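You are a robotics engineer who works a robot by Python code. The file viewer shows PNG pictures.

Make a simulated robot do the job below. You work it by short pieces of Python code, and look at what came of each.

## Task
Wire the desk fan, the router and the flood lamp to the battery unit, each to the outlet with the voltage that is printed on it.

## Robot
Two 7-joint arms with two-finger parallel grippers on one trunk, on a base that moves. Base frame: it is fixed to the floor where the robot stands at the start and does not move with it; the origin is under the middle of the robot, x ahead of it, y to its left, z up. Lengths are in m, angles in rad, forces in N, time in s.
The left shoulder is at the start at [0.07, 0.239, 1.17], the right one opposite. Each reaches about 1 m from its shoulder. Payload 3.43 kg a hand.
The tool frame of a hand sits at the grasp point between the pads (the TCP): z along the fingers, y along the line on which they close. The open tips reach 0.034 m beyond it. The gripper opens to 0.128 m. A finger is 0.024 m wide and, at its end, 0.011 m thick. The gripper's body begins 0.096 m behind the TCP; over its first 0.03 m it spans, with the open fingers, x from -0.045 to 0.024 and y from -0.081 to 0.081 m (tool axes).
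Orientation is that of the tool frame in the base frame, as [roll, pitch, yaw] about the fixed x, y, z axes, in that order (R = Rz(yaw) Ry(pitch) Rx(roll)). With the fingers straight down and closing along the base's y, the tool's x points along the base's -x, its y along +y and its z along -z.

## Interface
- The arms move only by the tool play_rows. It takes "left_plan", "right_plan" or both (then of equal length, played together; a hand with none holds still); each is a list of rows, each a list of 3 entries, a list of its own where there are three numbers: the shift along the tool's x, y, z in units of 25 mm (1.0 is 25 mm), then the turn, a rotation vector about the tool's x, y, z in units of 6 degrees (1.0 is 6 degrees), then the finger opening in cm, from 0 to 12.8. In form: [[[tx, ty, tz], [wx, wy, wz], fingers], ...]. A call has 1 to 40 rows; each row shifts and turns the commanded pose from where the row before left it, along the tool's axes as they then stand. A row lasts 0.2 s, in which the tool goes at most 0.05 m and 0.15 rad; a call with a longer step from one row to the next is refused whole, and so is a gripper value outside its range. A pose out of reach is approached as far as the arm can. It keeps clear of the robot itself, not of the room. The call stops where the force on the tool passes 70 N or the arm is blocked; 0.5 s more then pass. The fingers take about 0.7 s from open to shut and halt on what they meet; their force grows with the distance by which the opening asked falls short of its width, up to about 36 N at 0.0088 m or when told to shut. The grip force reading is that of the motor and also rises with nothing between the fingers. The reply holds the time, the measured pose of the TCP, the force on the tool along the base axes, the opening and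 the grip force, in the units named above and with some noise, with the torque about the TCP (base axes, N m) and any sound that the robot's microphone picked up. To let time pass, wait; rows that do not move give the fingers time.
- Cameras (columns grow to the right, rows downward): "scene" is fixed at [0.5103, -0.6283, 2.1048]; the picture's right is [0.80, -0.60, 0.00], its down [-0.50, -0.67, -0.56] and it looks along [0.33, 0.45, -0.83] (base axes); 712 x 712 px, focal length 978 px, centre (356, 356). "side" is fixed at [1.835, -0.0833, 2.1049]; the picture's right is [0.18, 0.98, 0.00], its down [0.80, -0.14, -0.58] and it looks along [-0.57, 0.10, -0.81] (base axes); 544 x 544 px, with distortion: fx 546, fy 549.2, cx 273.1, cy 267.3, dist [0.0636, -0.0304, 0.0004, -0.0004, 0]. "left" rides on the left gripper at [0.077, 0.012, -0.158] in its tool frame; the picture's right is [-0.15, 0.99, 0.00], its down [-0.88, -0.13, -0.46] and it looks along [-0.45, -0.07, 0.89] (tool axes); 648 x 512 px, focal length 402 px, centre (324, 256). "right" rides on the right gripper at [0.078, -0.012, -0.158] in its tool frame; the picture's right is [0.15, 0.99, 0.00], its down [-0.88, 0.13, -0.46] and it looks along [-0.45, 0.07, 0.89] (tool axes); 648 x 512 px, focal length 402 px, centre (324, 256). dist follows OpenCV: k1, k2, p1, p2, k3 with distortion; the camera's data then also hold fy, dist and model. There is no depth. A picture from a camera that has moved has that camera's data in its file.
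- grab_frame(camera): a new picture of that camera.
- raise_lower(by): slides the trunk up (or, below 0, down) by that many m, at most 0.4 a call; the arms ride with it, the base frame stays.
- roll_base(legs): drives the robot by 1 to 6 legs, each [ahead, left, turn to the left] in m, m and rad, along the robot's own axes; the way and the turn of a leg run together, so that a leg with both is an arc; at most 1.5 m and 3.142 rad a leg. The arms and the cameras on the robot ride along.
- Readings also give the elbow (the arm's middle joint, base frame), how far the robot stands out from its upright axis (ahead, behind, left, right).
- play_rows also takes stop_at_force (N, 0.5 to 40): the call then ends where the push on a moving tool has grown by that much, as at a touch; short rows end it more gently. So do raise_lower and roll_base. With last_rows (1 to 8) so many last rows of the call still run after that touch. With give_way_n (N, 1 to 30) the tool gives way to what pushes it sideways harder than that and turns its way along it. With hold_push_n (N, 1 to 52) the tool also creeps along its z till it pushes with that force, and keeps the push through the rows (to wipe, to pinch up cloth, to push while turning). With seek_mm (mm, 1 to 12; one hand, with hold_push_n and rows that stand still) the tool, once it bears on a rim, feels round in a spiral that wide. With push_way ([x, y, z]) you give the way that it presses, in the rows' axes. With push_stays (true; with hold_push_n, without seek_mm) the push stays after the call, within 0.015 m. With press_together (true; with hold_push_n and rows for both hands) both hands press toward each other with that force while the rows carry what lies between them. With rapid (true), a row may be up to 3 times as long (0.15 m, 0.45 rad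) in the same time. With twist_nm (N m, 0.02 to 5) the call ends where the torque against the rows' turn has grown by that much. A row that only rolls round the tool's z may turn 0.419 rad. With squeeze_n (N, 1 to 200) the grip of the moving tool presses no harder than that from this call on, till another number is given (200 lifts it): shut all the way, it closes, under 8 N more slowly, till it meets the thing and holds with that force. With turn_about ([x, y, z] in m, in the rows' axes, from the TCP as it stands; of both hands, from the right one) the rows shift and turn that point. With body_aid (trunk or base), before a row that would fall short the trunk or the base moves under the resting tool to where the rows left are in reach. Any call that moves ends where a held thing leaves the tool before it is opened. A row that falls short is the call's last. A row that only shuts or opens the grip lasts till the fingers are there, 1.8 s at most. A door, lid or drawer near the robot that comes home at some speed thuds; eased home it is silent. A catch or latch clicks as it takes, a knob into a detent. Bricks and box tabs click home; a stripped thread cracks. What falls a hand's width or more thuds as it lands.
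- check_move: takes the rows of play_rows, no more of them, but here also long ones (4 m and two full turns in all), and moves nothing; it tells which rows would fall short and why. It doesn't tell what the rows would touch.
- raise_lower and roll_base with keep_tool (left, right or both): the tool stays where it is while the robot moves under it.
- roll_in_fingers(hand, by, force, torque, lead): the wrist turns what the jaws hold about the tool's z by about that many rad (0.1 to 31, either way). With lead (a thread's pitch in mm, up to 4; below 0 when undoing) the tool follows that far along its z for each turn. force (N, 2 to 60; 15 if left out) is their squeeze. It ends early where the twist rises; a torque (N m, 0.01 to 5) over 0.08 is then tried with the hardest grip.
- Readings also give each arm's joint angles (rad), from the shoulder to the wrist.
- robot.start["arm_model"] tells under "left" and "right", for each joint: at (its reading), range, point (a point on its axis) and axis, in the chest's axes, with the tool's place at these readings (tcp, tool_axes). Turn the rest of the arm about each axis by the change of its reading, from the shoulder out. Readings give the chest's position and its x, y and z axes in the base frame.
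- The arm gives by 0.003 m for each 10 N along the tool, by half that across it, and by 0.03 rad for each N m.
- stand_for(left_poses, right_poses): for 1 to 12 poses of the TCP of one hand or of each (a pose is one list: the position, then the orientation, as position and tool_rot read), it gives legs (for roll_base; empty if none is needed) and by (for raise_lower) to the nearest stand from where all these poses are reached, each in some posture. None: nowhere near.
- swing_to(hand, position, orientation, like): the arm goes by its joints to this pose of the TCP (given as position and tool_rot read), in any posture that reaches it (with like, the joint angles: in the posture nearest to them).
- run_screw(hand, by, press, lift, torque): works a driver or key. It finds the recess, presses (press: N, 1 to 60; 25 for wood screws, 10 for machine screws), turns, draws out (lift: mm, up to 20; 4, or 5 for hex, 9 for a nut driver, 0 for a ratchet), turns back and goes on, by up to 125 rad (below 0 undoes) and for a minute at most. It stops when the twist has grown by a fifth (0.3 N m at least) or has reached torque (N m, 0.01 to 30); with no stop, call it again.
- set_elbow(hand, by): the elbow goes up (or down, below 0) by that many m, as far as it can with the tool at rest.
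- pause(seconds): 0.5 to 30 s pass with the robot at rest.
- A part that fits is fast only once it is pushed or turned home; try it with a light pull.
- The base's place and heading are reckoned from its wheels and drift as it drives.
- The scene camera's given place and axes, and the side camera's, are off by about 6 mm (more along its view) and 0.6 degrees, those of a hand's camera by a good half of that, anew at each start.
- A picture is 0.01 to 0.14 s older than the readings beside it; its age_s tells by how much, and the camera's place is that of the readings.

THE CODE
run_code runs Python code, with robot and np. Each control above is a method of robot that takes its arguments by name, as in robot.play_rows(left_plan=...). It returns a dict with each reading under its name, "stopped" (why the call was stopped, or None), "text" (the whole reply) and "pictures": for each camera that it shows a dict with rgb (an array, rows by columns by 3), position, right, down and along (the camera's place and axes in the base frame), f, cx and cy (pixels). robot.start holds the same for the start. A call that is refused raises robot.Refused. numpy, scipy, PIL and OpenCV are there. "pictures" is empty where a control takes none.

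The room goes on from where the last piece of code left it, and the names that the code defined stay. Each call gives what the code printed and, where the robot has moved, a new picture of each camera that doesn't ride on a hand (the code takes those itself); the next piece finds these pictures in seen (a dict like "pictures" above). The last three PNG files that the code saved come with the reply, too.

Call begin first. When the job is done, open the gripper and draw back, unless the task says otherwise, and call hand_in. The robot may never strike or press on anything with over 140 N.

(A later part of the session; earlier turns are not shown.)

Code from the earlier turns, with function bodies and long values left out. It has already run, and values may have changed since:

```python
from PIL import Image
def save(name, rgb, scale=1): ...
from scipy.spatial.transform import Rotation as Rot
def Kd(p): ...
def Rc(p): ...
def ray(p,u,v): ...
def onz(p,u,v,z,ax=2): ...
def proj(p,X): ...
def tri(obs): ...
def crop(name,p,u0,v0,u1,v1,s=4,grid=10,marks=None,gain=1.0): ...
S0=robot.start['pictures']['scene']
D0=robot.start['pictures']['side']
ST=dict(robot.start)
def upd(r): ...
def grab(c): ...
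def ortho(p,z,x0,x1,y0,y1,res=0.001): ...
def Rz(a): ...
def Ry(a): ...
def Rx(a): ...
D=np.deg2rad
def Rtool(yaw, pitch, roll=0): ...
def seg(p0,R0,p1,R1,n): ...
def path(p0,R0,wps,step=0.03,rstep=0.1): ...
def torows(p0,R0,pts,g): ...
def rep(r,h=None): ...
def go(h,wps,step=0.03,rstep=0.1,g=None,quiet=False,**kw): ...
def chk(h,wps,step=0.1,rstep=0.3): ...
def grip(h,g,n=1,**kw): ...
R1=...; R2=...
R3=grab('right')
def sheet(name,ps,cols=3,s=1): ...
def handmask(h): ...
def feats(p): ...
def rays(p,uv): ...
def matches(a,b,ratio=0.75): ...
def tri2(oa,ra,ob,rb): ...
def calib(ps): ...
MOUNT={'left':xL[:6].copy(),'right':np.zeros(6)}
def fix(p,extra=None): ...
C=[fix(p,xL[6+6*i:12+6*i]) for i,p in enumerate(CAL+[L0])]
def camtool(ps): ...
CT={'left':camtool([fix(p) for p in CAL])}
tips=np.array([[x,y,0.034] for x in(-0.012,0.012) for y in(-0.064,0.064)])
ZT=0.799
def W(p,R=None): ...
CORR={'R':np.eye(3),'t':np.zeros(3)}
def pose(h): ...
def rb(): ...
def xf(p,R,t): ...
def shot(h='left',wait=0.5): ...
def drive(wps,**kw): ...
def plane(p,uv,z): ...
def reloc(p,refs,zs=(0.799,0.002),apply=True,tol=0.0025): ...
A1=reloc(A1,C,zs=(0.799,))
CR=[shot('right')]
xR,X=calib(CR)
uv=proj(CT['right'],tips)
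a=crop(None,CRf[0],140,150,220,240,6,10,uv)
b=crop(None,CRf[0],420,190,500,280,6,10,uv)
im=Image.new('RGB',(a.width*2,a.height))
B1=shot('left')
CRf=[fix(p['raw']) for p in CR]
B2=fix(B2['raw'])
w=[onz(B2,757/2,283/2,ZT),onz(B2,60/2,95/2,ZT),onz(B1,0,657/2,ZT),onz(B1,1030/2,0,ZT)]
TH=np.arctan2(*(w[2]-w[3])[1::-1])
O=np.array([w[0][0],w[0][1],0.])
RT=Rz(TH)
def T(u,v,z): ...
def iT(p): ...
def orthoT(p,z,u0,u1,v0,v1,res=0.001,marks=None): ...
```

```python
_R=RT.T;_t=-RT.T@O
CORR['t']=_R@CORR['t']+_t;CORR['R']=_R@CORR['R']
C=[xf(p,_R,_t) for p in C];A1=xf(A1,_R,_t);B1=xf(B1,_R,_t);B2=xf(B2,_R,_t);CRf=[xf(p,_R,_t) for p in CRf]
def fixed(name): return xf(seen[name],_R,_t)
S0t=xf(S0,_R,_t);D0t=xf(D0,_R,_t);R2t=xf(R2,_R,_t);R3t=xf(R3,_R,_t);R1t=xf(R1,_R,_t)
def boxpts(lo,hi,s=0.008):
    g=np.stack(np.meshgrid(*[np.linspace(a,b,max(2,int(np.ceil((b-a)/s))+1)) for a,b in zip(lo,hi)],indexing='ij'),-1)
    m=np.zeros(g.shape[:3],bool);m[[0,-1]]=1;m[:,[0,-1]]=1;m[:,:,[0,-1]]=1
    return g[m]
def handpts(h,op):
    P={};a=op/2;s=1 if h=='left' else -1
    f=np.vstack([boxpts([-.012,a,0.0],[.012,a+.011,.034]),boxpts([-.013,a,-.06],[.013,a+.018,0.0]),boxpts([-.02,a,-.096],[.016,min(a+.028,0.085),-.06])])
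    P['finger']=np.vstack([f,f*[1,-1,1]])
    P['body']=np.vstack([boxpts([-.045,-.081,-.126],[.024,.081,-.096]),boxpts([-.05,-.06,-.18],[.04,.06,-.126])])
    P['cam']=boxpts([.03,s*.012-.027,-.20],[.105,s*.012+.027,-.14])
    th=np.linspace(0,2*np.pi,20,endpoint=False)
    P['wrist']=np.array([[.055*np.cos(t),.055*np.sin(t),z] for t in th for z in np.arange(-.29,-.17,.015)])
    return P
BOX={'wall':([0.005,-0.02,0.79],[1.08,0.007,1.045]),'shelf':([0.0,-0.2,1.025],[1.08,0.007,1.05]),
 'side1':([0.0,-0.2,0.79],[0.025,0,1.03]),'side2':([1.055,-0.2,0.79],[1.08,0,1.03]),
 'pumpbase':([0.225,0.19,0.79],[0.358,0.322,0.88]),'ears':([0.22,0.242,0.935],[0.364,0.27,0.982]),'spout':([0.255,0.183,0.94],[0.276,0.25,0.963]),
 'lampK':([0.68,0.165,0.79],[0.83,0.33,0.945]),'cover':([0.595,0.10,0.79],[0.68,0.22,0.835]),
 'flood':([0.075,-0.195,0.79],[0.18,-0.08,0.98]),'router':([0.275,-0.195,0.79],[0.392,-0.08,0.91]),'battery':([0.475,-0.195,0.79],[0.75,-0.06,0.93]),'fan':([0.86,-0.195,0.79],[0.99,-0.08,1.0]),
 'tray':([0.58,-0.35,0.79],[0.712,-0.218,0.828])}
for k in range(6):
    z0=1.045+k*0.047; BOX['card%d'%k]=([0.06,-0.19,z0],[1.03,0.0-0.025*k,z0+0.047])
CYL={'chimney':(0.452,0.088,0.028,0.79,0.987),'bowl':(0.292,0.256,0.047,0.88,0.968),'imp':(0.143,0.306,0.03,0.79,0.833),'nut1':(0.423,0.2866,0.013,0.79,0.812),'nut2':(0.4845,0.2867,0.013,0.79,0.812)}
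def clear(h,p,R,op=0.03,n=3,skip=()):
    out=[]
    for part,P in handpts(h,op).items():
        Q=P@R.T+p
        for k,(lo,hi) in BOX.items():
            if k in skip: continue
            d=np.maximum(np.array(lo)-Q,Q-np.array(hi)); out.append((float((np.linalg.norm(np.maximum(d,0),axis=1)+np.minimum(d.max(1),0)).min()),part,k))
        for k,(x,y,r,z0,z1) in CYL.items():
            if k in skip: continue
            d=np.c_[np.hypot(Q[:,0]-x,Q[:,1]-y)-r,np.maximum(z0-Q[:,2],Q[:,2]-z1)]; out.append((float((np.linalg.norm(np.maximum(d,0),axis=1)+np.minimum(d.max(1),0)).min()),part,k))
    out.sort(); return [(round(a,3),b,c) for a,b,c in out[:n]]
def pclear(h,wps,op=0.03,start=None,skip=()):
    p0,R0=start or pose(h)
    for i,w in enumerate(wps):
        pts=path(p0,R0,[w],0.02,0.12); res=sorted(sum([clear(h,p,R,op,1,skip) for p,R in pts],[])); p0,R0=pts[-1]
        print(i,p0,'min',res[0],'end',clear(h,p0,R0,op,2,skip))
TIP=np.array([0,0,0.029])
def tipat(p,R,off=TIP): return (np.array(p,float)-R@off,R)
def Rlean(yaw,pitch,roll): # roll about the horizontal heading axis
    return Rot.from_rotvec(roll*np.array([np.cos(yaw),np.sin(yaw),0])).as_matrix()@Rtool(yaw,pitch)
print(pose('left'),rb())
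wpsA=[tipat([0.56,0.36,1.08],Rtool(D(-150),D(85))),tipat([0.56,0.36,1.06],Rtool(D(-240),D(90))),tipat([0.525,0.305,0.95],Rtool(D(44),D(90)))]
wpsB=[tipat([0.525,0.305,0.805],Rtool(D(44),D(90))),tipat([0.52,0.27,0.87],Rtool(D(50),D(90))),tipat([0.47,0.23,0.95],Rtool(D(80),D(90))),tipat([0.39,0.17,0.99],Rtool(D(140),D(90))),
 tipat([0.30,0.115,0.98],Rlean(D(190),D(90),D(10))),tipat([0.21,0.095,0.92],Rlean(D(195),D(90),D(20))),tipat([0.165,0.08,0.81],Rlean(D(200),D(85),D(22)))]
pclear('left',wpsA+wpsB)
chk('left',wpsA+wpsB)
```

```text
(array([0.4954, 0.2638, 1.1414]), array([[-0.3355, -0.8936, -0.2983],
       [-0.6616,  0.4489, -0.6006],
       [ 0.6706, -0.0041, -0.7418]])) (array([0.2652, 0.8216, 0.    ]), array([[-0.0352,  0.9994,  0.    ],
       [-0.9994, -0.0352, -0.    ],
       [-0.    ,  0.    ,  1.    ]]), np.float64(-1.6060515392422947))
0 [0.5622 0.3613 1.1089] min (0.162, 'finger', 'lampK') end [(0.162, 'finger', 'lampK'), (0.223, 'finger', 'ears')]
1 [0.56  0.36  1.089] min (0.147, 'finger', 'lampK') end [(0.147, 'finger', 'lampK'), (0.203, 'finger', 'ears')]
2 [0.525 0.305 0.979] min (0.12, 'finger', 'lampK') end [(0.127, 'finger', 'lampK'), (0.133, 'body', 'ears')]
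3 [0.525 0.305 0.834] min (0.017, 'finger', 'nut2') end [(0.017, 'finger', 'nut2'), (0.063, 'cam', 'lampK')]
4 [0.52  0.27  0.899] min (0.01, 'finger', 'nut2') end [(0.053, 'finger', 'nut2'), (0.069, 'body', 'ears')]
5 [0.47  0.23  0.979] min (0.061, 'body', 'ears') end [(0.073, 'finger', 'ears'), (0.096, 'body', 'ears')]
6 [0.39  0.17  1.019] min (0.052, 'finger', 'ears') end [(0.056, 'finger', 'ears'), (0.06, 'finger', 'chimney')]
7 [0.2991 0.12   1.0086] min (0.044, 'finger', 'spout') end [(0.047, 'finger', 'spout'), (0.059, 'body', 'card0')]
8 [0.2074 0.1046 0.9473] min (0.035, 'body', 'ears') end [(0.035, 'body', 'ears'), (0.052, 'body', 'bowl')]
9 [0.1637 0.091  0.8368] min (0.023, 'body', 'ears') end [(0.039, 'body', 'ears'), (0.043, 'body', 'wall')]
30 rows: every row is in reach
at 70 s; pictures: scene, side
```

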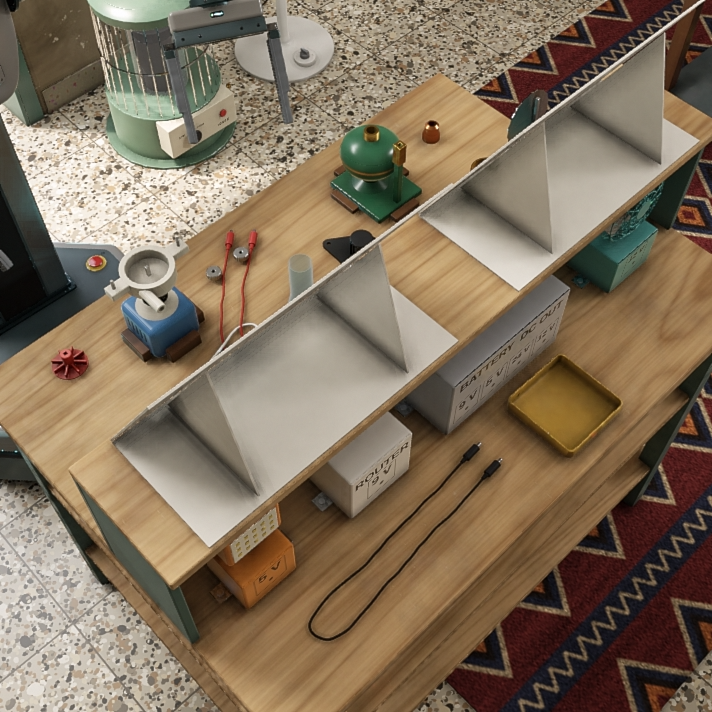

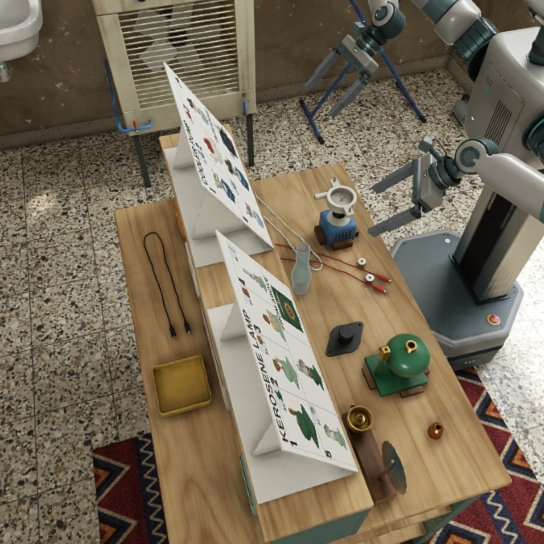

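```python
go('right',[([-0.14,0.33,1.08],Rtool(D(-55),D(40)))],rstep=0.14)
r=upd(robot.raise_lower(by=0.08));print(r['chest position'])
r=go('left',wpsA,rstep=0.14,g=3.0);print(r['left_joint angles'])
P1=shot('left');save('a.png',P1['rgb'],2)
ortho(P1,ZT+0.006,0.40,0.60,0.22,0.38,0.0002).save('b.png')
```

```text
right pos [0.408, 0.3233, 1.0815] rot [-3.136, -0.865, -0.853] F [-0.4, -0.6, -0.7] T [-0.04, -0.03, 0.01] open 0.1282 gf 0.1 elb [0.0745, 0.6899, 1.1671]
  t 73.7 stopped None ['right hand out of reach, approached as far as the arm can: row 7 (row 7: joint 3, 7 at its end (1 is at the shoulder); short by 0.011 m and 0.035 rad)', "right joints allow a turn about the tool's z of: [5.934, 0.0]"]
[0.7127, 0.8665, 1.251]
left pos [1.0576, 0.3917, 0.9764] rot [-3.14, -0.003, 0.92] F [0.0, 0.0, 0.2] T [0.01, 0.03, -0.02] open 0.0302 gf 0.0 elb [1.3252, 0.5817, 1.3104]
  t 82.5 stopped None ["left joints allow a turn about the tool's z of: [0.175, -5.76]"]
[1.843, 0.929, -2.061, 2.098, -1.553, 1.251, -2.779]
at 83 s; pictures: scene, side, a.png, b.png
```

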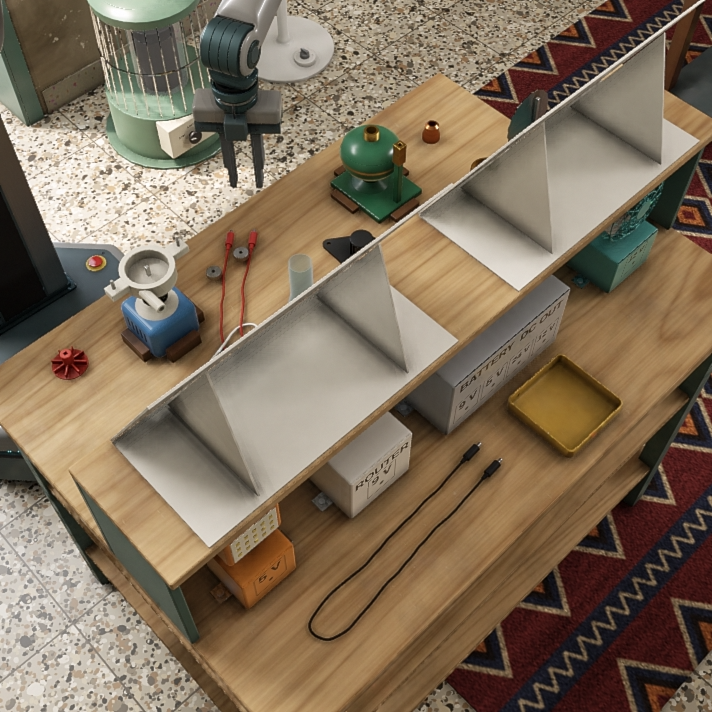

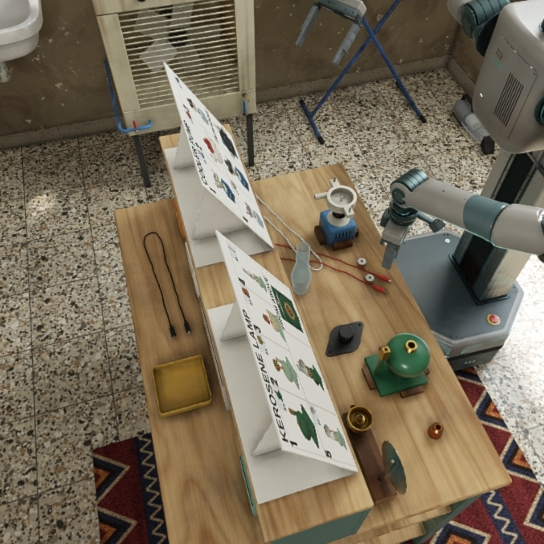

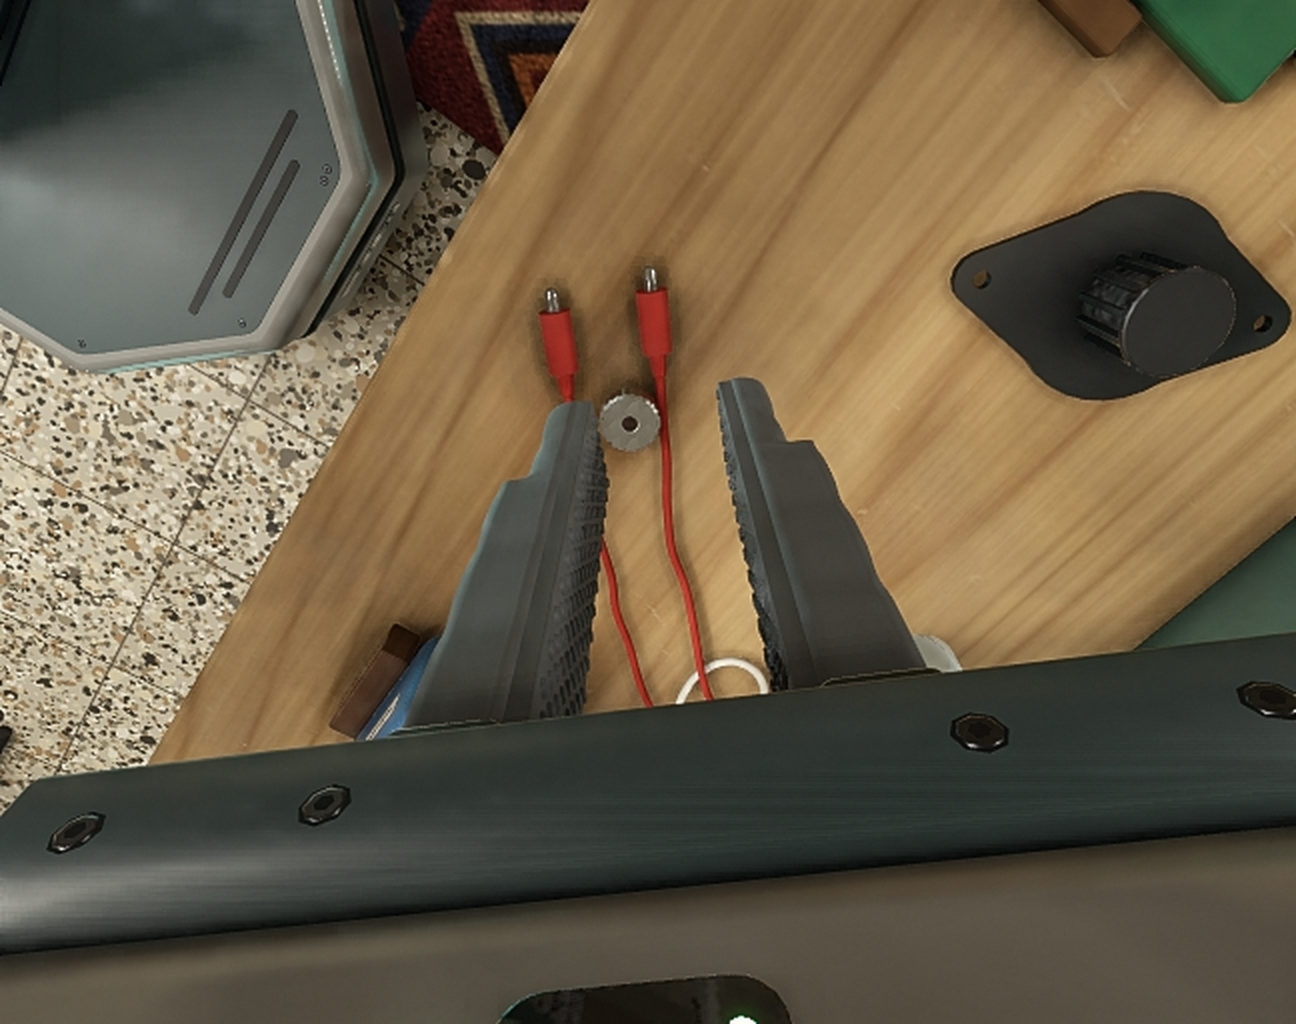

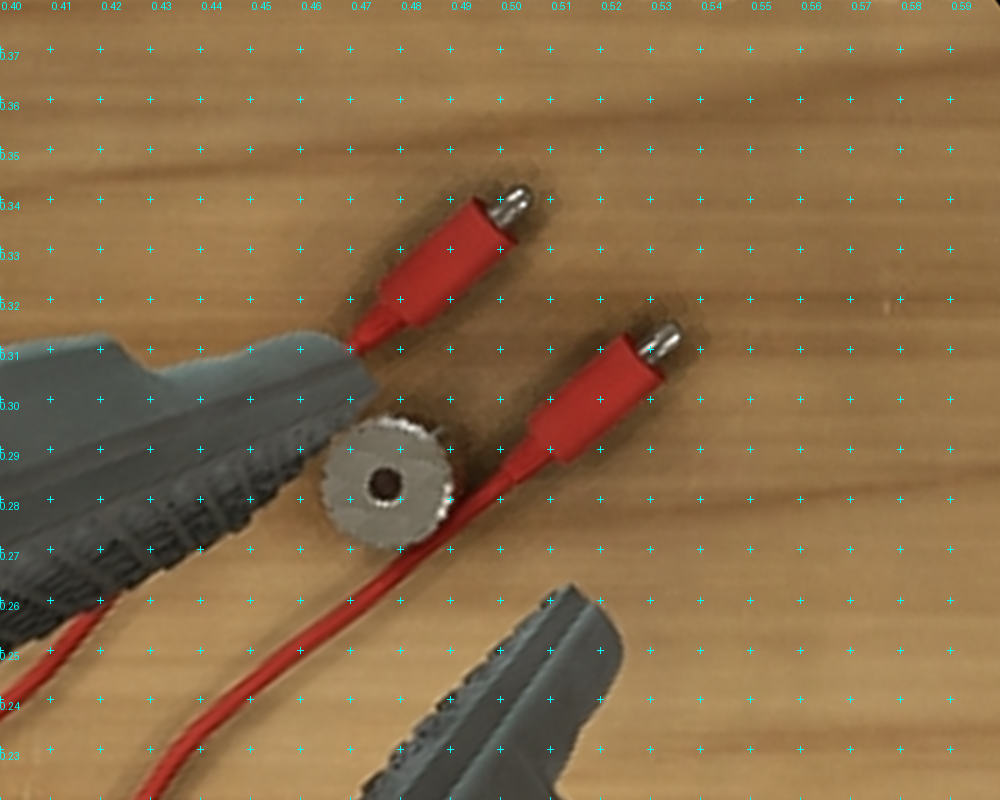

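```python
def ypr(R):
    z=R[:,2];y=R[:,1];yaw=np.arctan2(y[0],-y[1]); f=np.array([np.cos(yaw),np.sin(yaw),0])
    return np.rad2deg([yaw,np.arctan2(-z[2],z@f),np.arcsin(y[2])]).round(1)
def rep(r,h=None):
    for hh in ([h] if h else ['left','right']):
        p,R=pose(hh)
        print(hh,'tcp',p,'tip',p+R@TIP,'ypr',ypr(R),'F',(CORR['R']@r[hh+'_ft_force']).round(1),'T',(CORR['R']@r[hh+'_ft_torque']).round(2),'open',r[hh+'_opening'],'gf',r[hh+'_grasp_force'],'elb',(CORR['R']@r[hh+'_elbow']+CORR['t']).round(2))
    std=('time_s','left_','right_','trunk travel','robot x','stands out','chest ','left joints allow','right joints allow')
    ex=[l for l in r['text'].split('\n') if not l.startswith(std)]
    print('  t',r.get('time_s'),'stopped',r['stopped'],ex)
go('left',[tipat([0.519,0.3005,0.845],Rtool(D(42),D(90)))],g=2.6,step=0.02)
P2=shot('left');save('a.png',P2['rgb'],2)
ortho(P2,ZT+0.006,0.40,0.60,0.22,0.38,0.0002).save('b.png')
print(P2['tR'].T@(P2['position']-P2['tp']),P1['tR'].T@(P1['position']-P1['tp']))
_=reloc(P1,[B1,A1]+C,zs=(ZT,),apply=False);_=reloc(P2,[P1],zs=(ZT,),apply=False)
```

```text
left tcp [0.5163 0.2988 0.8748] tip [0.5164 0.2987 0.8458] ypr [42.1 90.   0.3] F [-0.2  1.   0.9] T [-0.02  0.03  0.03] open 0.026 gf 0.1 elb [0.8  0.42 1.26]
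  t 84.8 stopped None []
[ 0.0728  0.0076 -0.1573] [ 0.0726  0.0069 -0.1559]
inliers 77 of 162 turn 0.0035 shift at [0.513  0.2749] = [0.0018 0.0018] spread [0.0749 0.0697]
inliers 23 of 331 turn -0.0013 shift at [0.5612 0.292 ] = [-0.0004  0.0008] spread [0.053  0.0388]
at 85 s; pictures: scene, side, a.png, b.png
```

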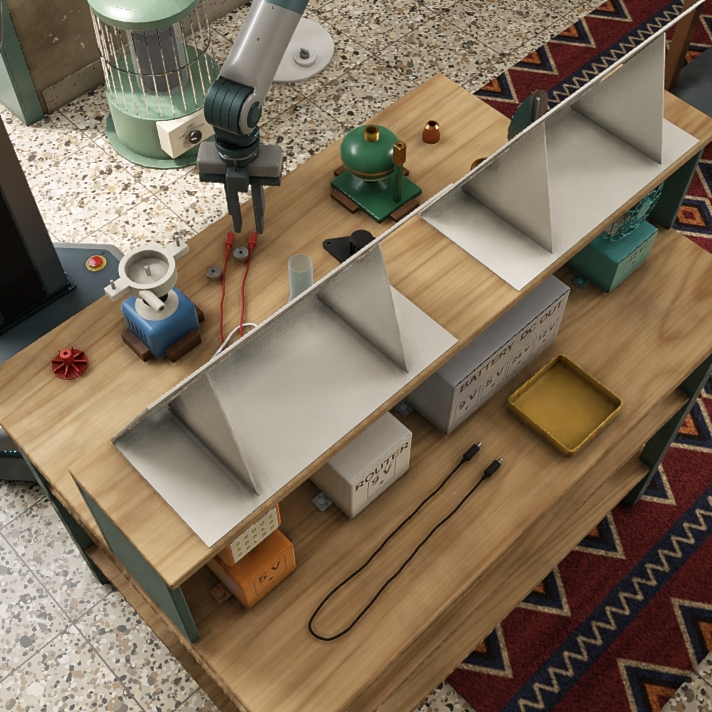

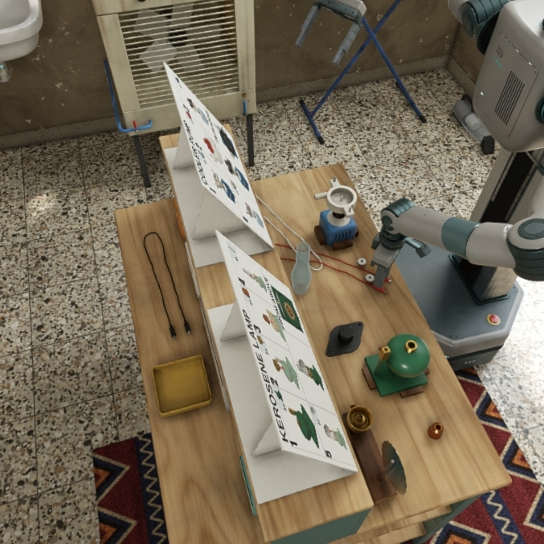

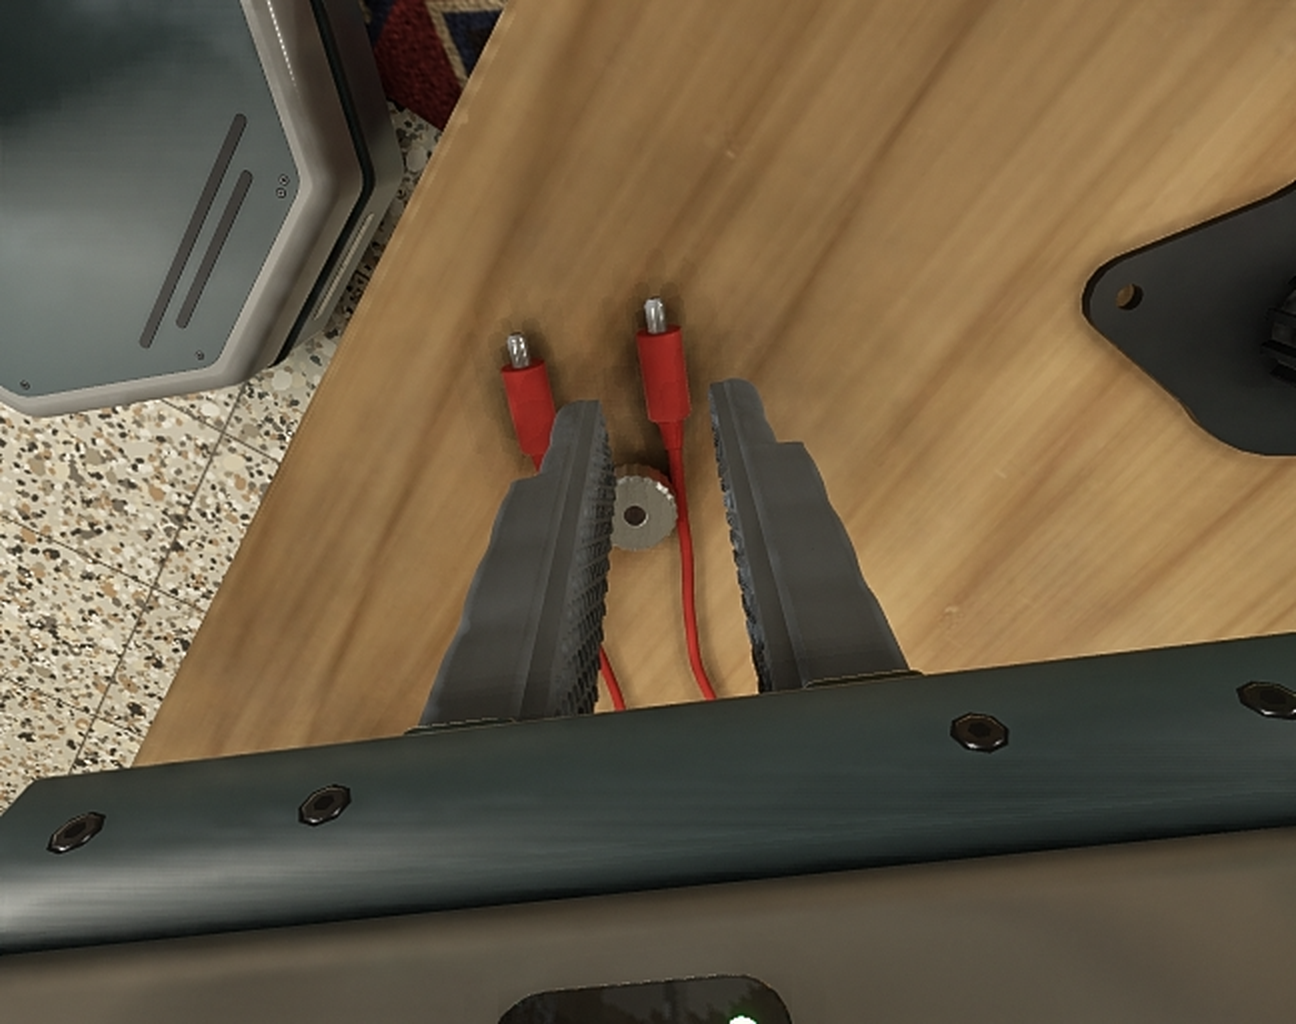

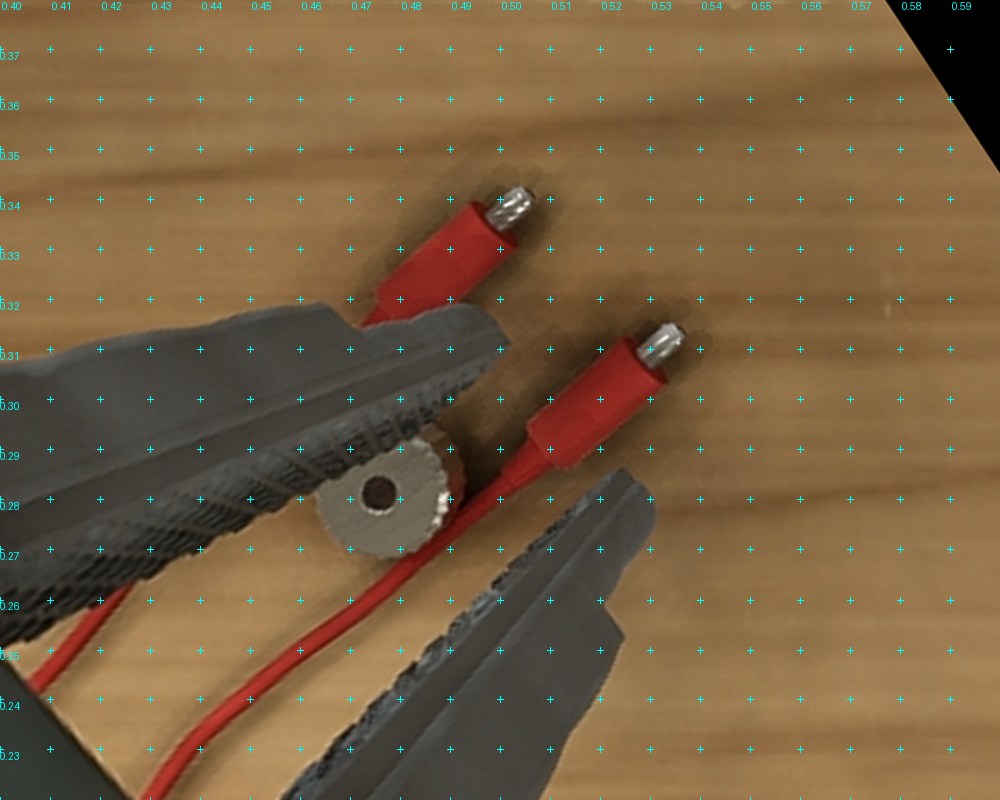

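```python
def rel(h,d,frame='room',n=None,step=0.02,dR=None,**kw):
    p,R=pose(h); d=np.array(d,float)
    if frame=='tool': d=R@d
    return go(h,[(p+d,R if dR is None else dR@R)],step=step,**kw)
# plug relative to the hand, from the picture's own camera pose
def handpose(p):
    c=CT[p['hand']]; R=Rc(p)@Rc(c).T; return p['position']-R@c['position'],R
hp,hR=handpose(P2);print(hp,ypr(hR))
rel('left',[0.5192-hp[0],0.2995-hp[1],-0.028])
r=rel('left',[0,0,-0.02],step=0.002,stop_at_force=3)
P3=shot('left');print(handpose(P3)[0]);save('a.png',P3['rgb'][100:380,180:480],4)
```

```text
[0.5148 0.299  0.8755] [42.  90.   0.3]
left tcp [0.5205 0.3015 0.8456] tip [0.5206 0.3014 0.8166] ypr [42.1 90.   0.2] F [-0.6  0.3  0.4] T [ 0.02 -0.   -0.02] open 0.026 gf 0.0 elb [0.79 0.42 1.24]
  t 86.1 stopped None []
left tcp [0.5209 0.3009 0.8333] tip [0.521  0.3008 0.8043] ypr [42.1 90.1  0.2] F [-0.2 -0.1  0.5] T [0.06 0.04 0.04] open 0.0261 gf 0.1 elb [0.79 0.42 1.24]
  t 88.5 stopped stopped in row 9 (left hand): the force on the tool changed by as much as was asked; the commanded pose now lies on the row's line, as far along as the tool got ["stopped in row 9 (left hand): the force on the tool changed by as much as was asked; the commanded pose now lies on the row's line, as far along as the tool got"]
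[0.5188 0.3    0.8328]
at 89 s; pictures: scene, side, a.png
```

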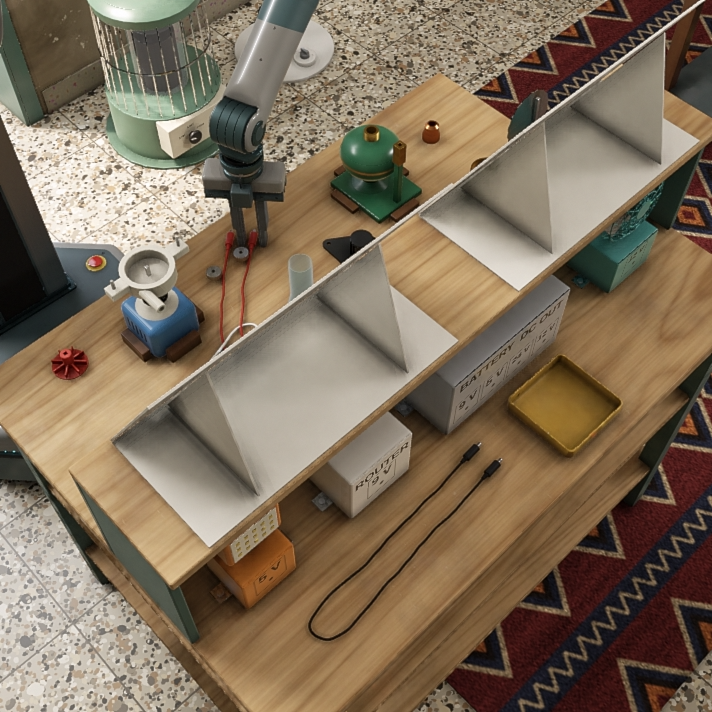

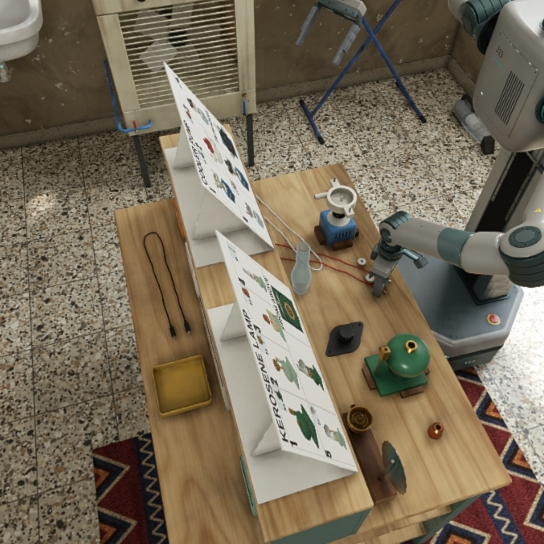

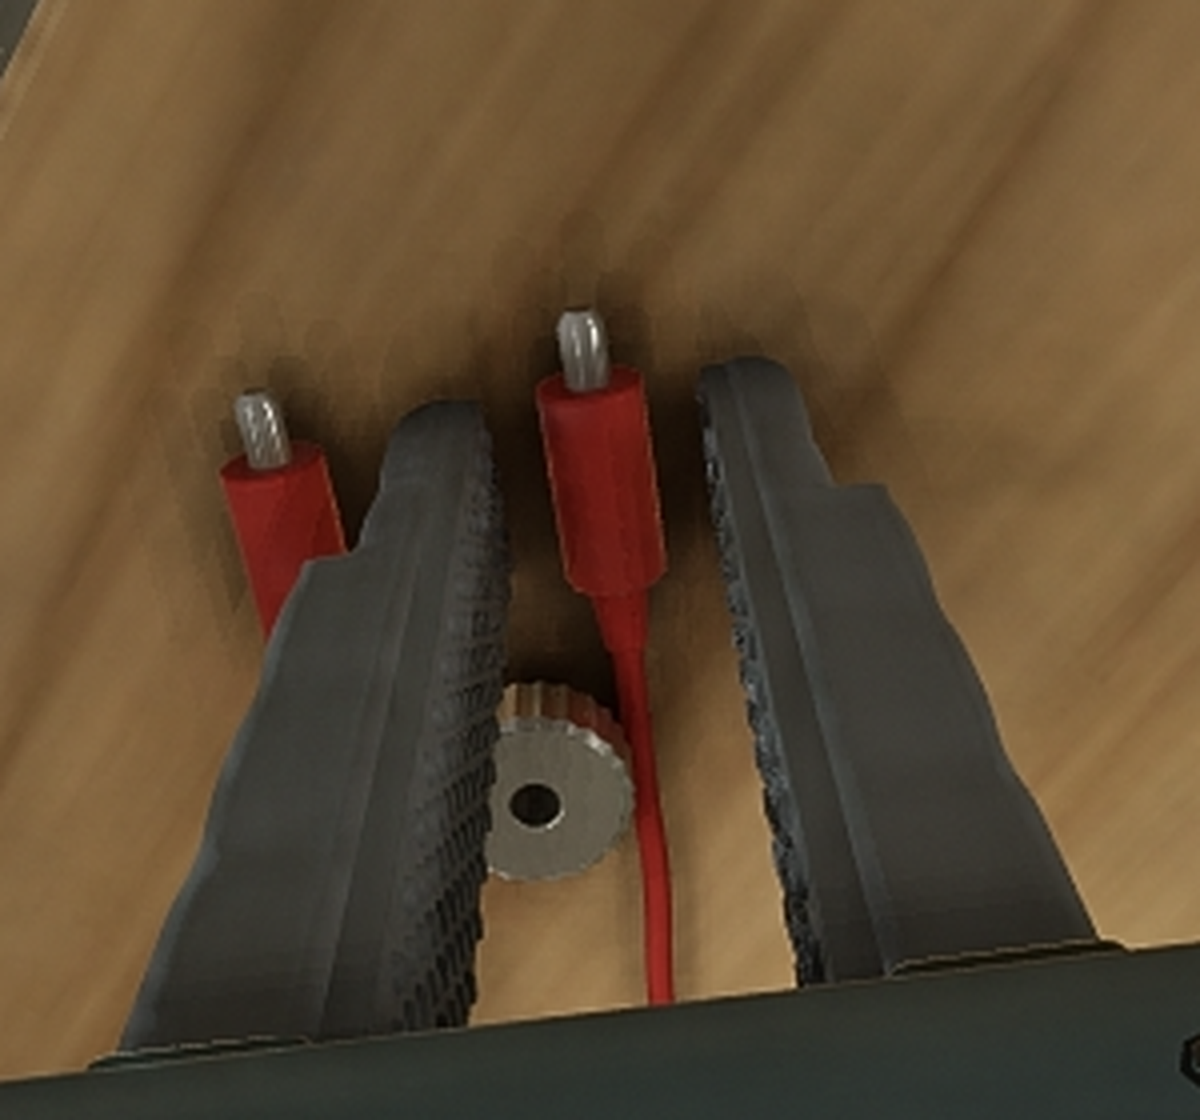

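```python
rel('left',[0,0,0.001],quiet=True)
grip('left',0.0,squeeze_n=25)
go('left',[tipat([0.519,0.293,0.825],Rtool(D(42),D(90))),tipat([0.512,0.268,0.875],Rtool(D(50),D(90)))],step=0.008)
P4=shot('left');save('a.png',P4['rgb'],2)
go('right',[([-0.10,0.20,1.05],Rtool(D(-25),D(35)))],rstep=0.12) if False else None
```

```text
left tcp [0.5198 0.3009 0.8342] tip [0.5199 0.3007 0.8052] ypr [41.7 90.2  0.3] F [-0.9  1.   1.2] T [-0.01  0.01  0.04] open 0.0117 gf 21.6 elb [0.79 0.42 1.24]
  t 90.5 stopped None []
left tcp [0.5129 0.2689 0.9052] tip [0.5127 0.2691 0.8762] ypr [50.  90.1 -0.5] F [ 0.4 -0.6 -0.8] T [-0.    0.04  0.01] open 0.0117 gf 21.7 elb [0.79 0.42 1.27]
  t 93.2 stopped None []
at 94 s; pictures: scene, side, a.png
```

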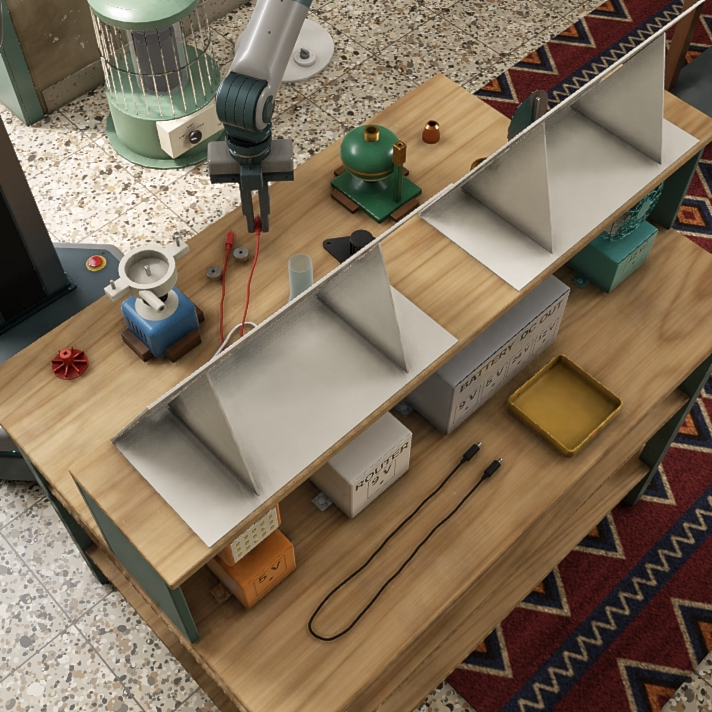

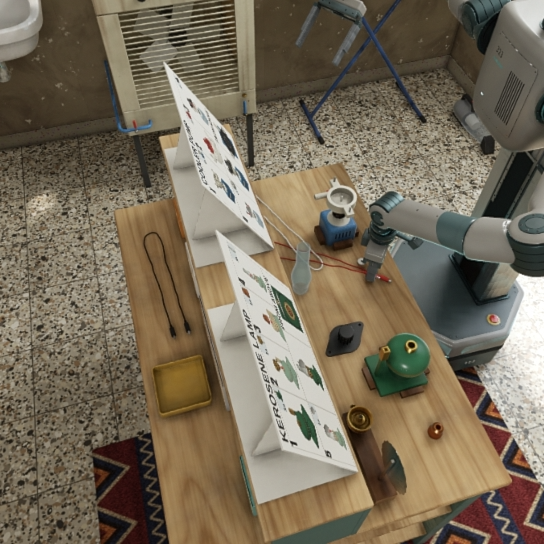

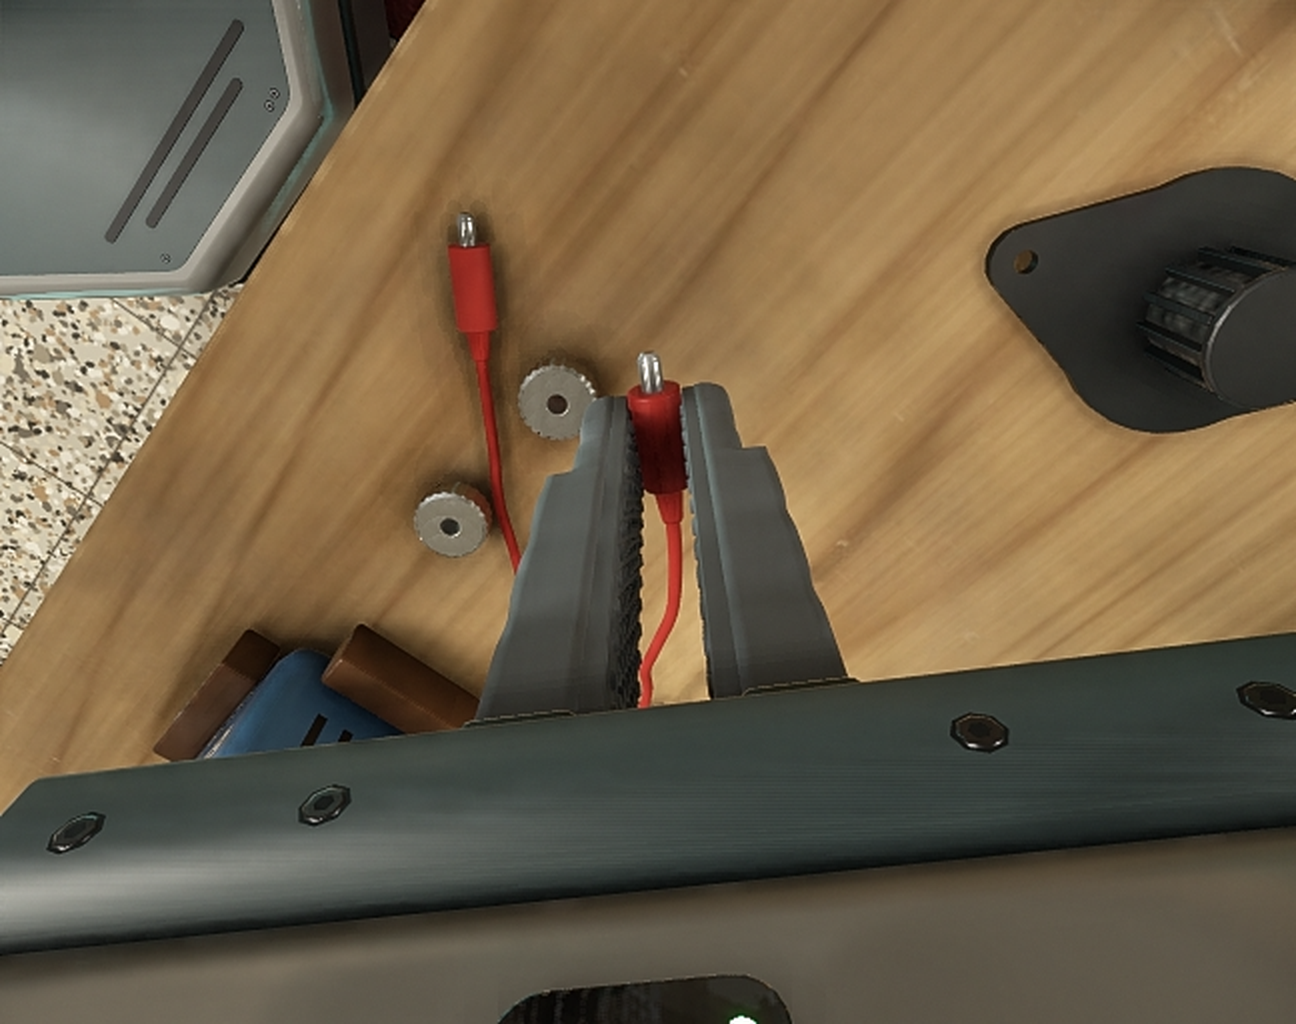

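```python
w=[tipat([0.47,0.22,0.94],Rtool(D(80),D(90))),tipat([0.39,0.165,0.975],Rtool(D(140),D(90))),tipat([0.31,0.12,0.965],Rlean(D(190),D(90),D(10)))]
pclear('left',w,0.012)
go('left',w,step=0.012,rstep=0.1)
P5=shot('left');Q5=shot('right');sheet('a.png',[P5,Q5],2,1.4)
crop('b.png',grab('side'),220,150,420,320,6,0)
```

```text
0 [0.47  0.22  0.969] min (0.059, 'body', 'ears') end [(0.084, 'finger', 'ears'), (0.087, 'body', 'ears')]
1 [0.39  0.165 1.004] min (0.057, 'finger', 'chimney') end [(0.057, 'finger', 'chimney'), (0.063, 'finger', 'ears')]
2 [0.3091 0.125  0.9936] min (0.048, 'finger', 'spout') end [(0.048, 'finger', 'spout'), (0.06, 'body', 'card0')]
left tcp [0.3098 0.1241 0.9927] tip [0.3107 0.119  0.9642] ypr [-169.9   90.1  -10.4] F [0.1 0.3 0. ] T [-0.01 -0.01 -0.02] open 0.0117 gf 21.7 elb [0.59 0.32 1.33]
  t 99.9 stopped None []
at 101 s; pictures: scene, side, a.png, b.png
```

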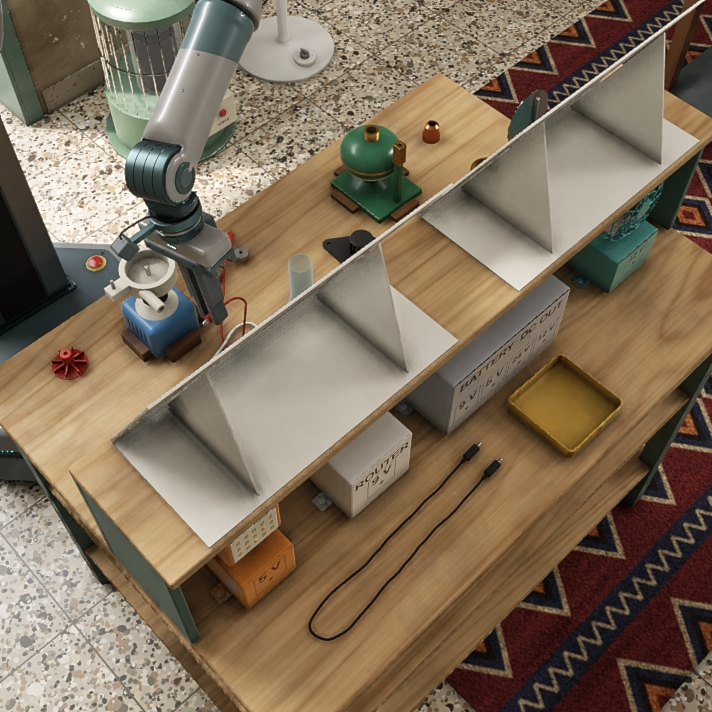

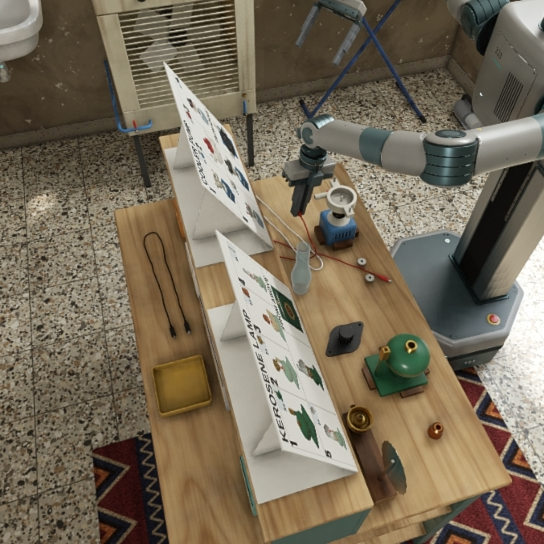

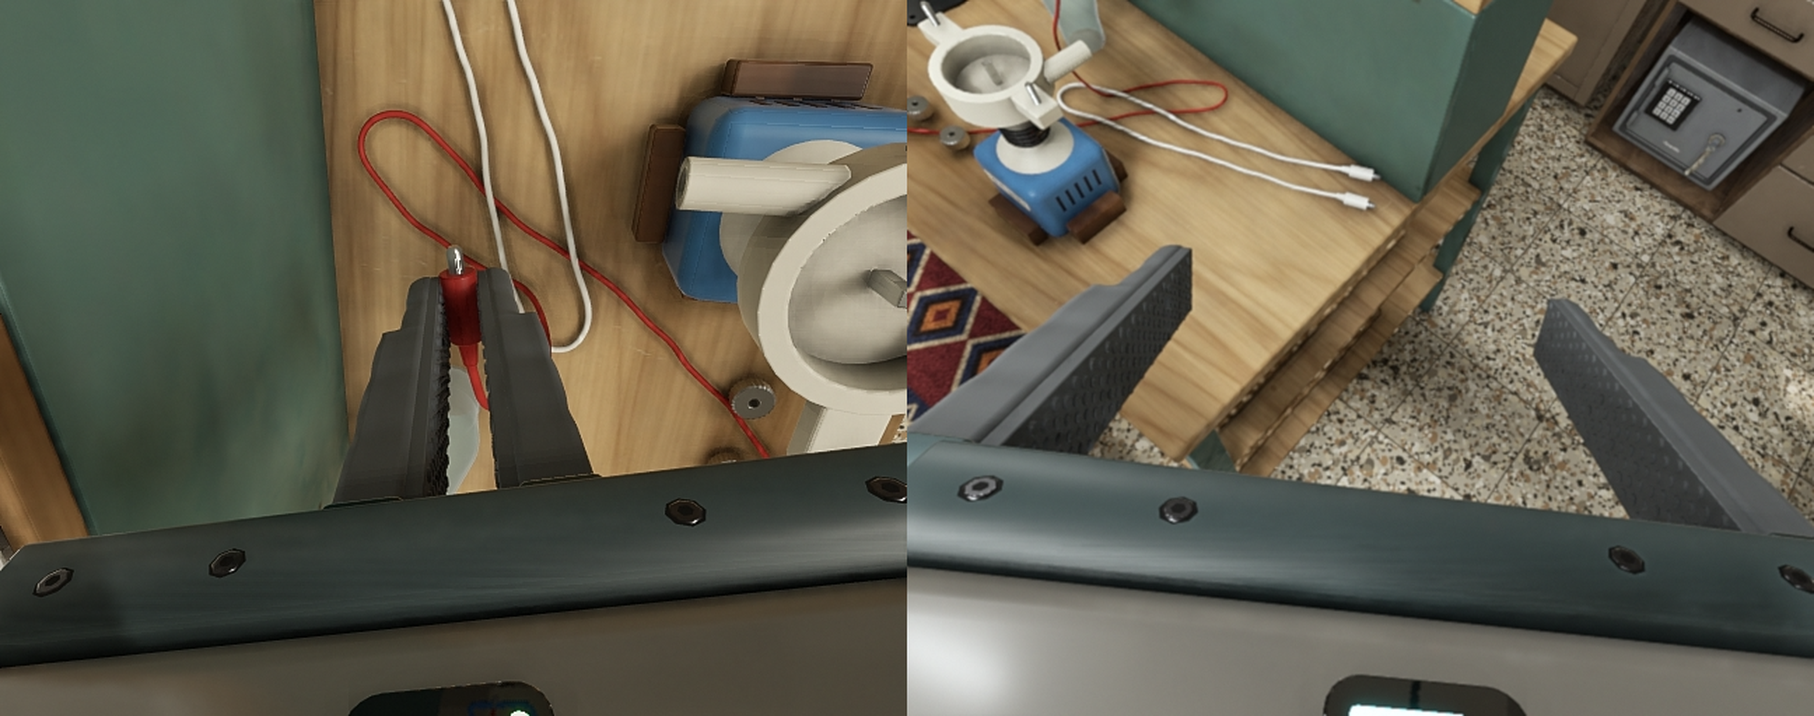

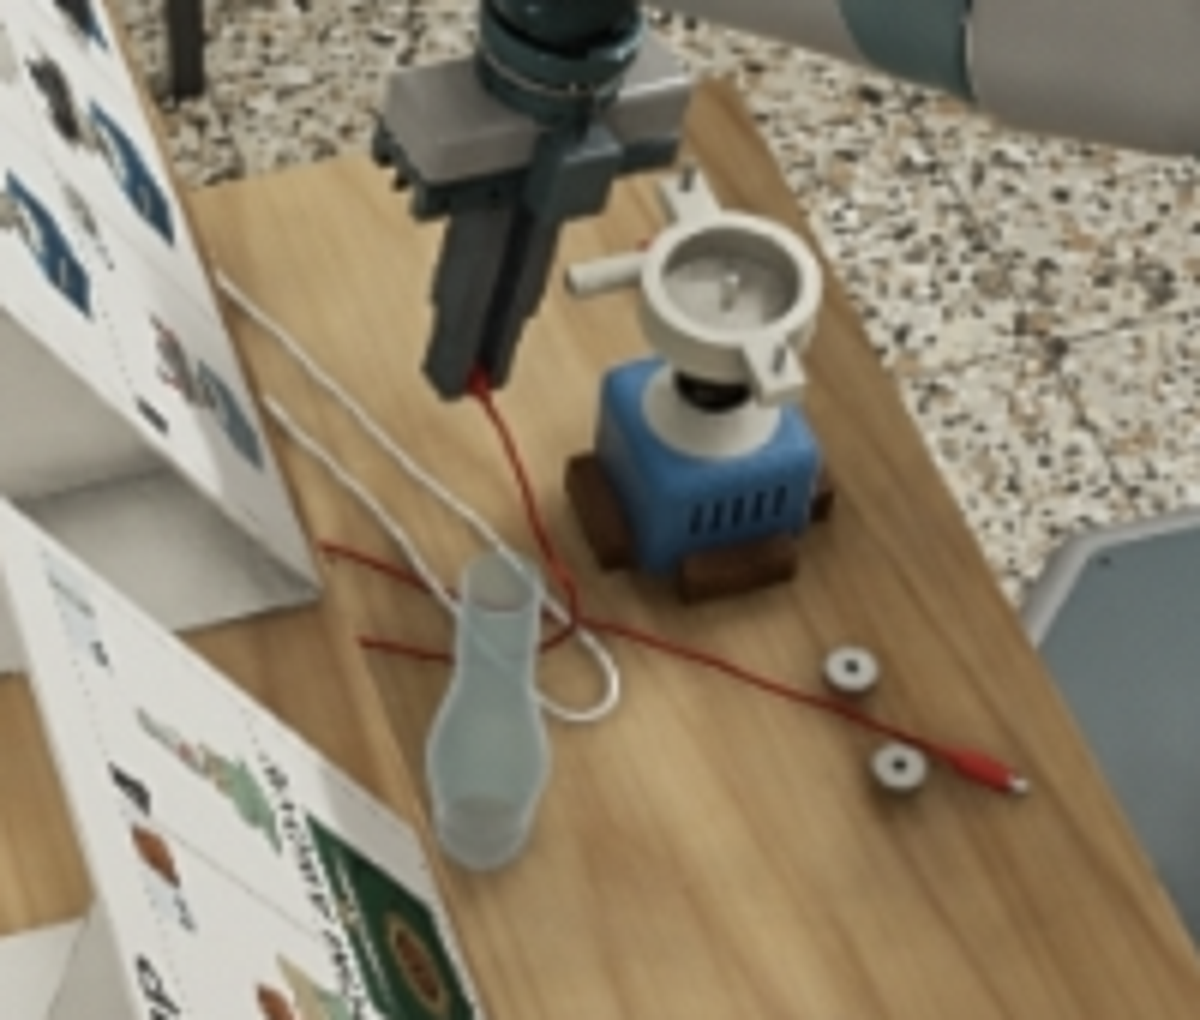

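```python
w=[tipat([0.235,0.10,0.925],Rlean(D(195),D(88),D(15))),tipat([0.18,0.083,0.86],Rlean(D(200),D(87),D(17))),tipat([0.162,0.077,0.82],Rlean(D(202),D(87),D(18)))]
pclear('left',w,0.012)
go('left',w,step=0.01,rstep=0.1)
P6=shot('left');Q6=shot('right');save('a.png',P6['rgb'],2)
crop('b.png',Q6,60,0,360,200,4,0)
```

```text
0 [0.234  0.1075 0.953 ] min (0.042, 'finger', 'spout') end [(0.046, 'finger', 'spout'), (0.047, 'body', 'ears')]
1 [0.1785 0.0915 0.8877] min (0.029, 'body', 'ears') end [(0.032, 'body', 'wall'), (0.037, 'body', 'shelf')]
2 [0.1601 0.0859 0.8475] min (0.028, 'body', 'wall') end [(0.028, 'body', 'wall'), (0.049, 'body', 'shelf')]
left tcp [0.1588 0.0857 0.8457] tip [0.1607 0.077  0.8181] ypr [-158.2   87.   -17.5] F [-0.4 -0.9  0.2] T [-0.03 -0.01  0.01] open 0.0117 gf 22.2 elb [0.41 0.32 1.21]
  t 105.9 stopped None []
at 107 s; pictures: scene, side, a.png, b.png
```

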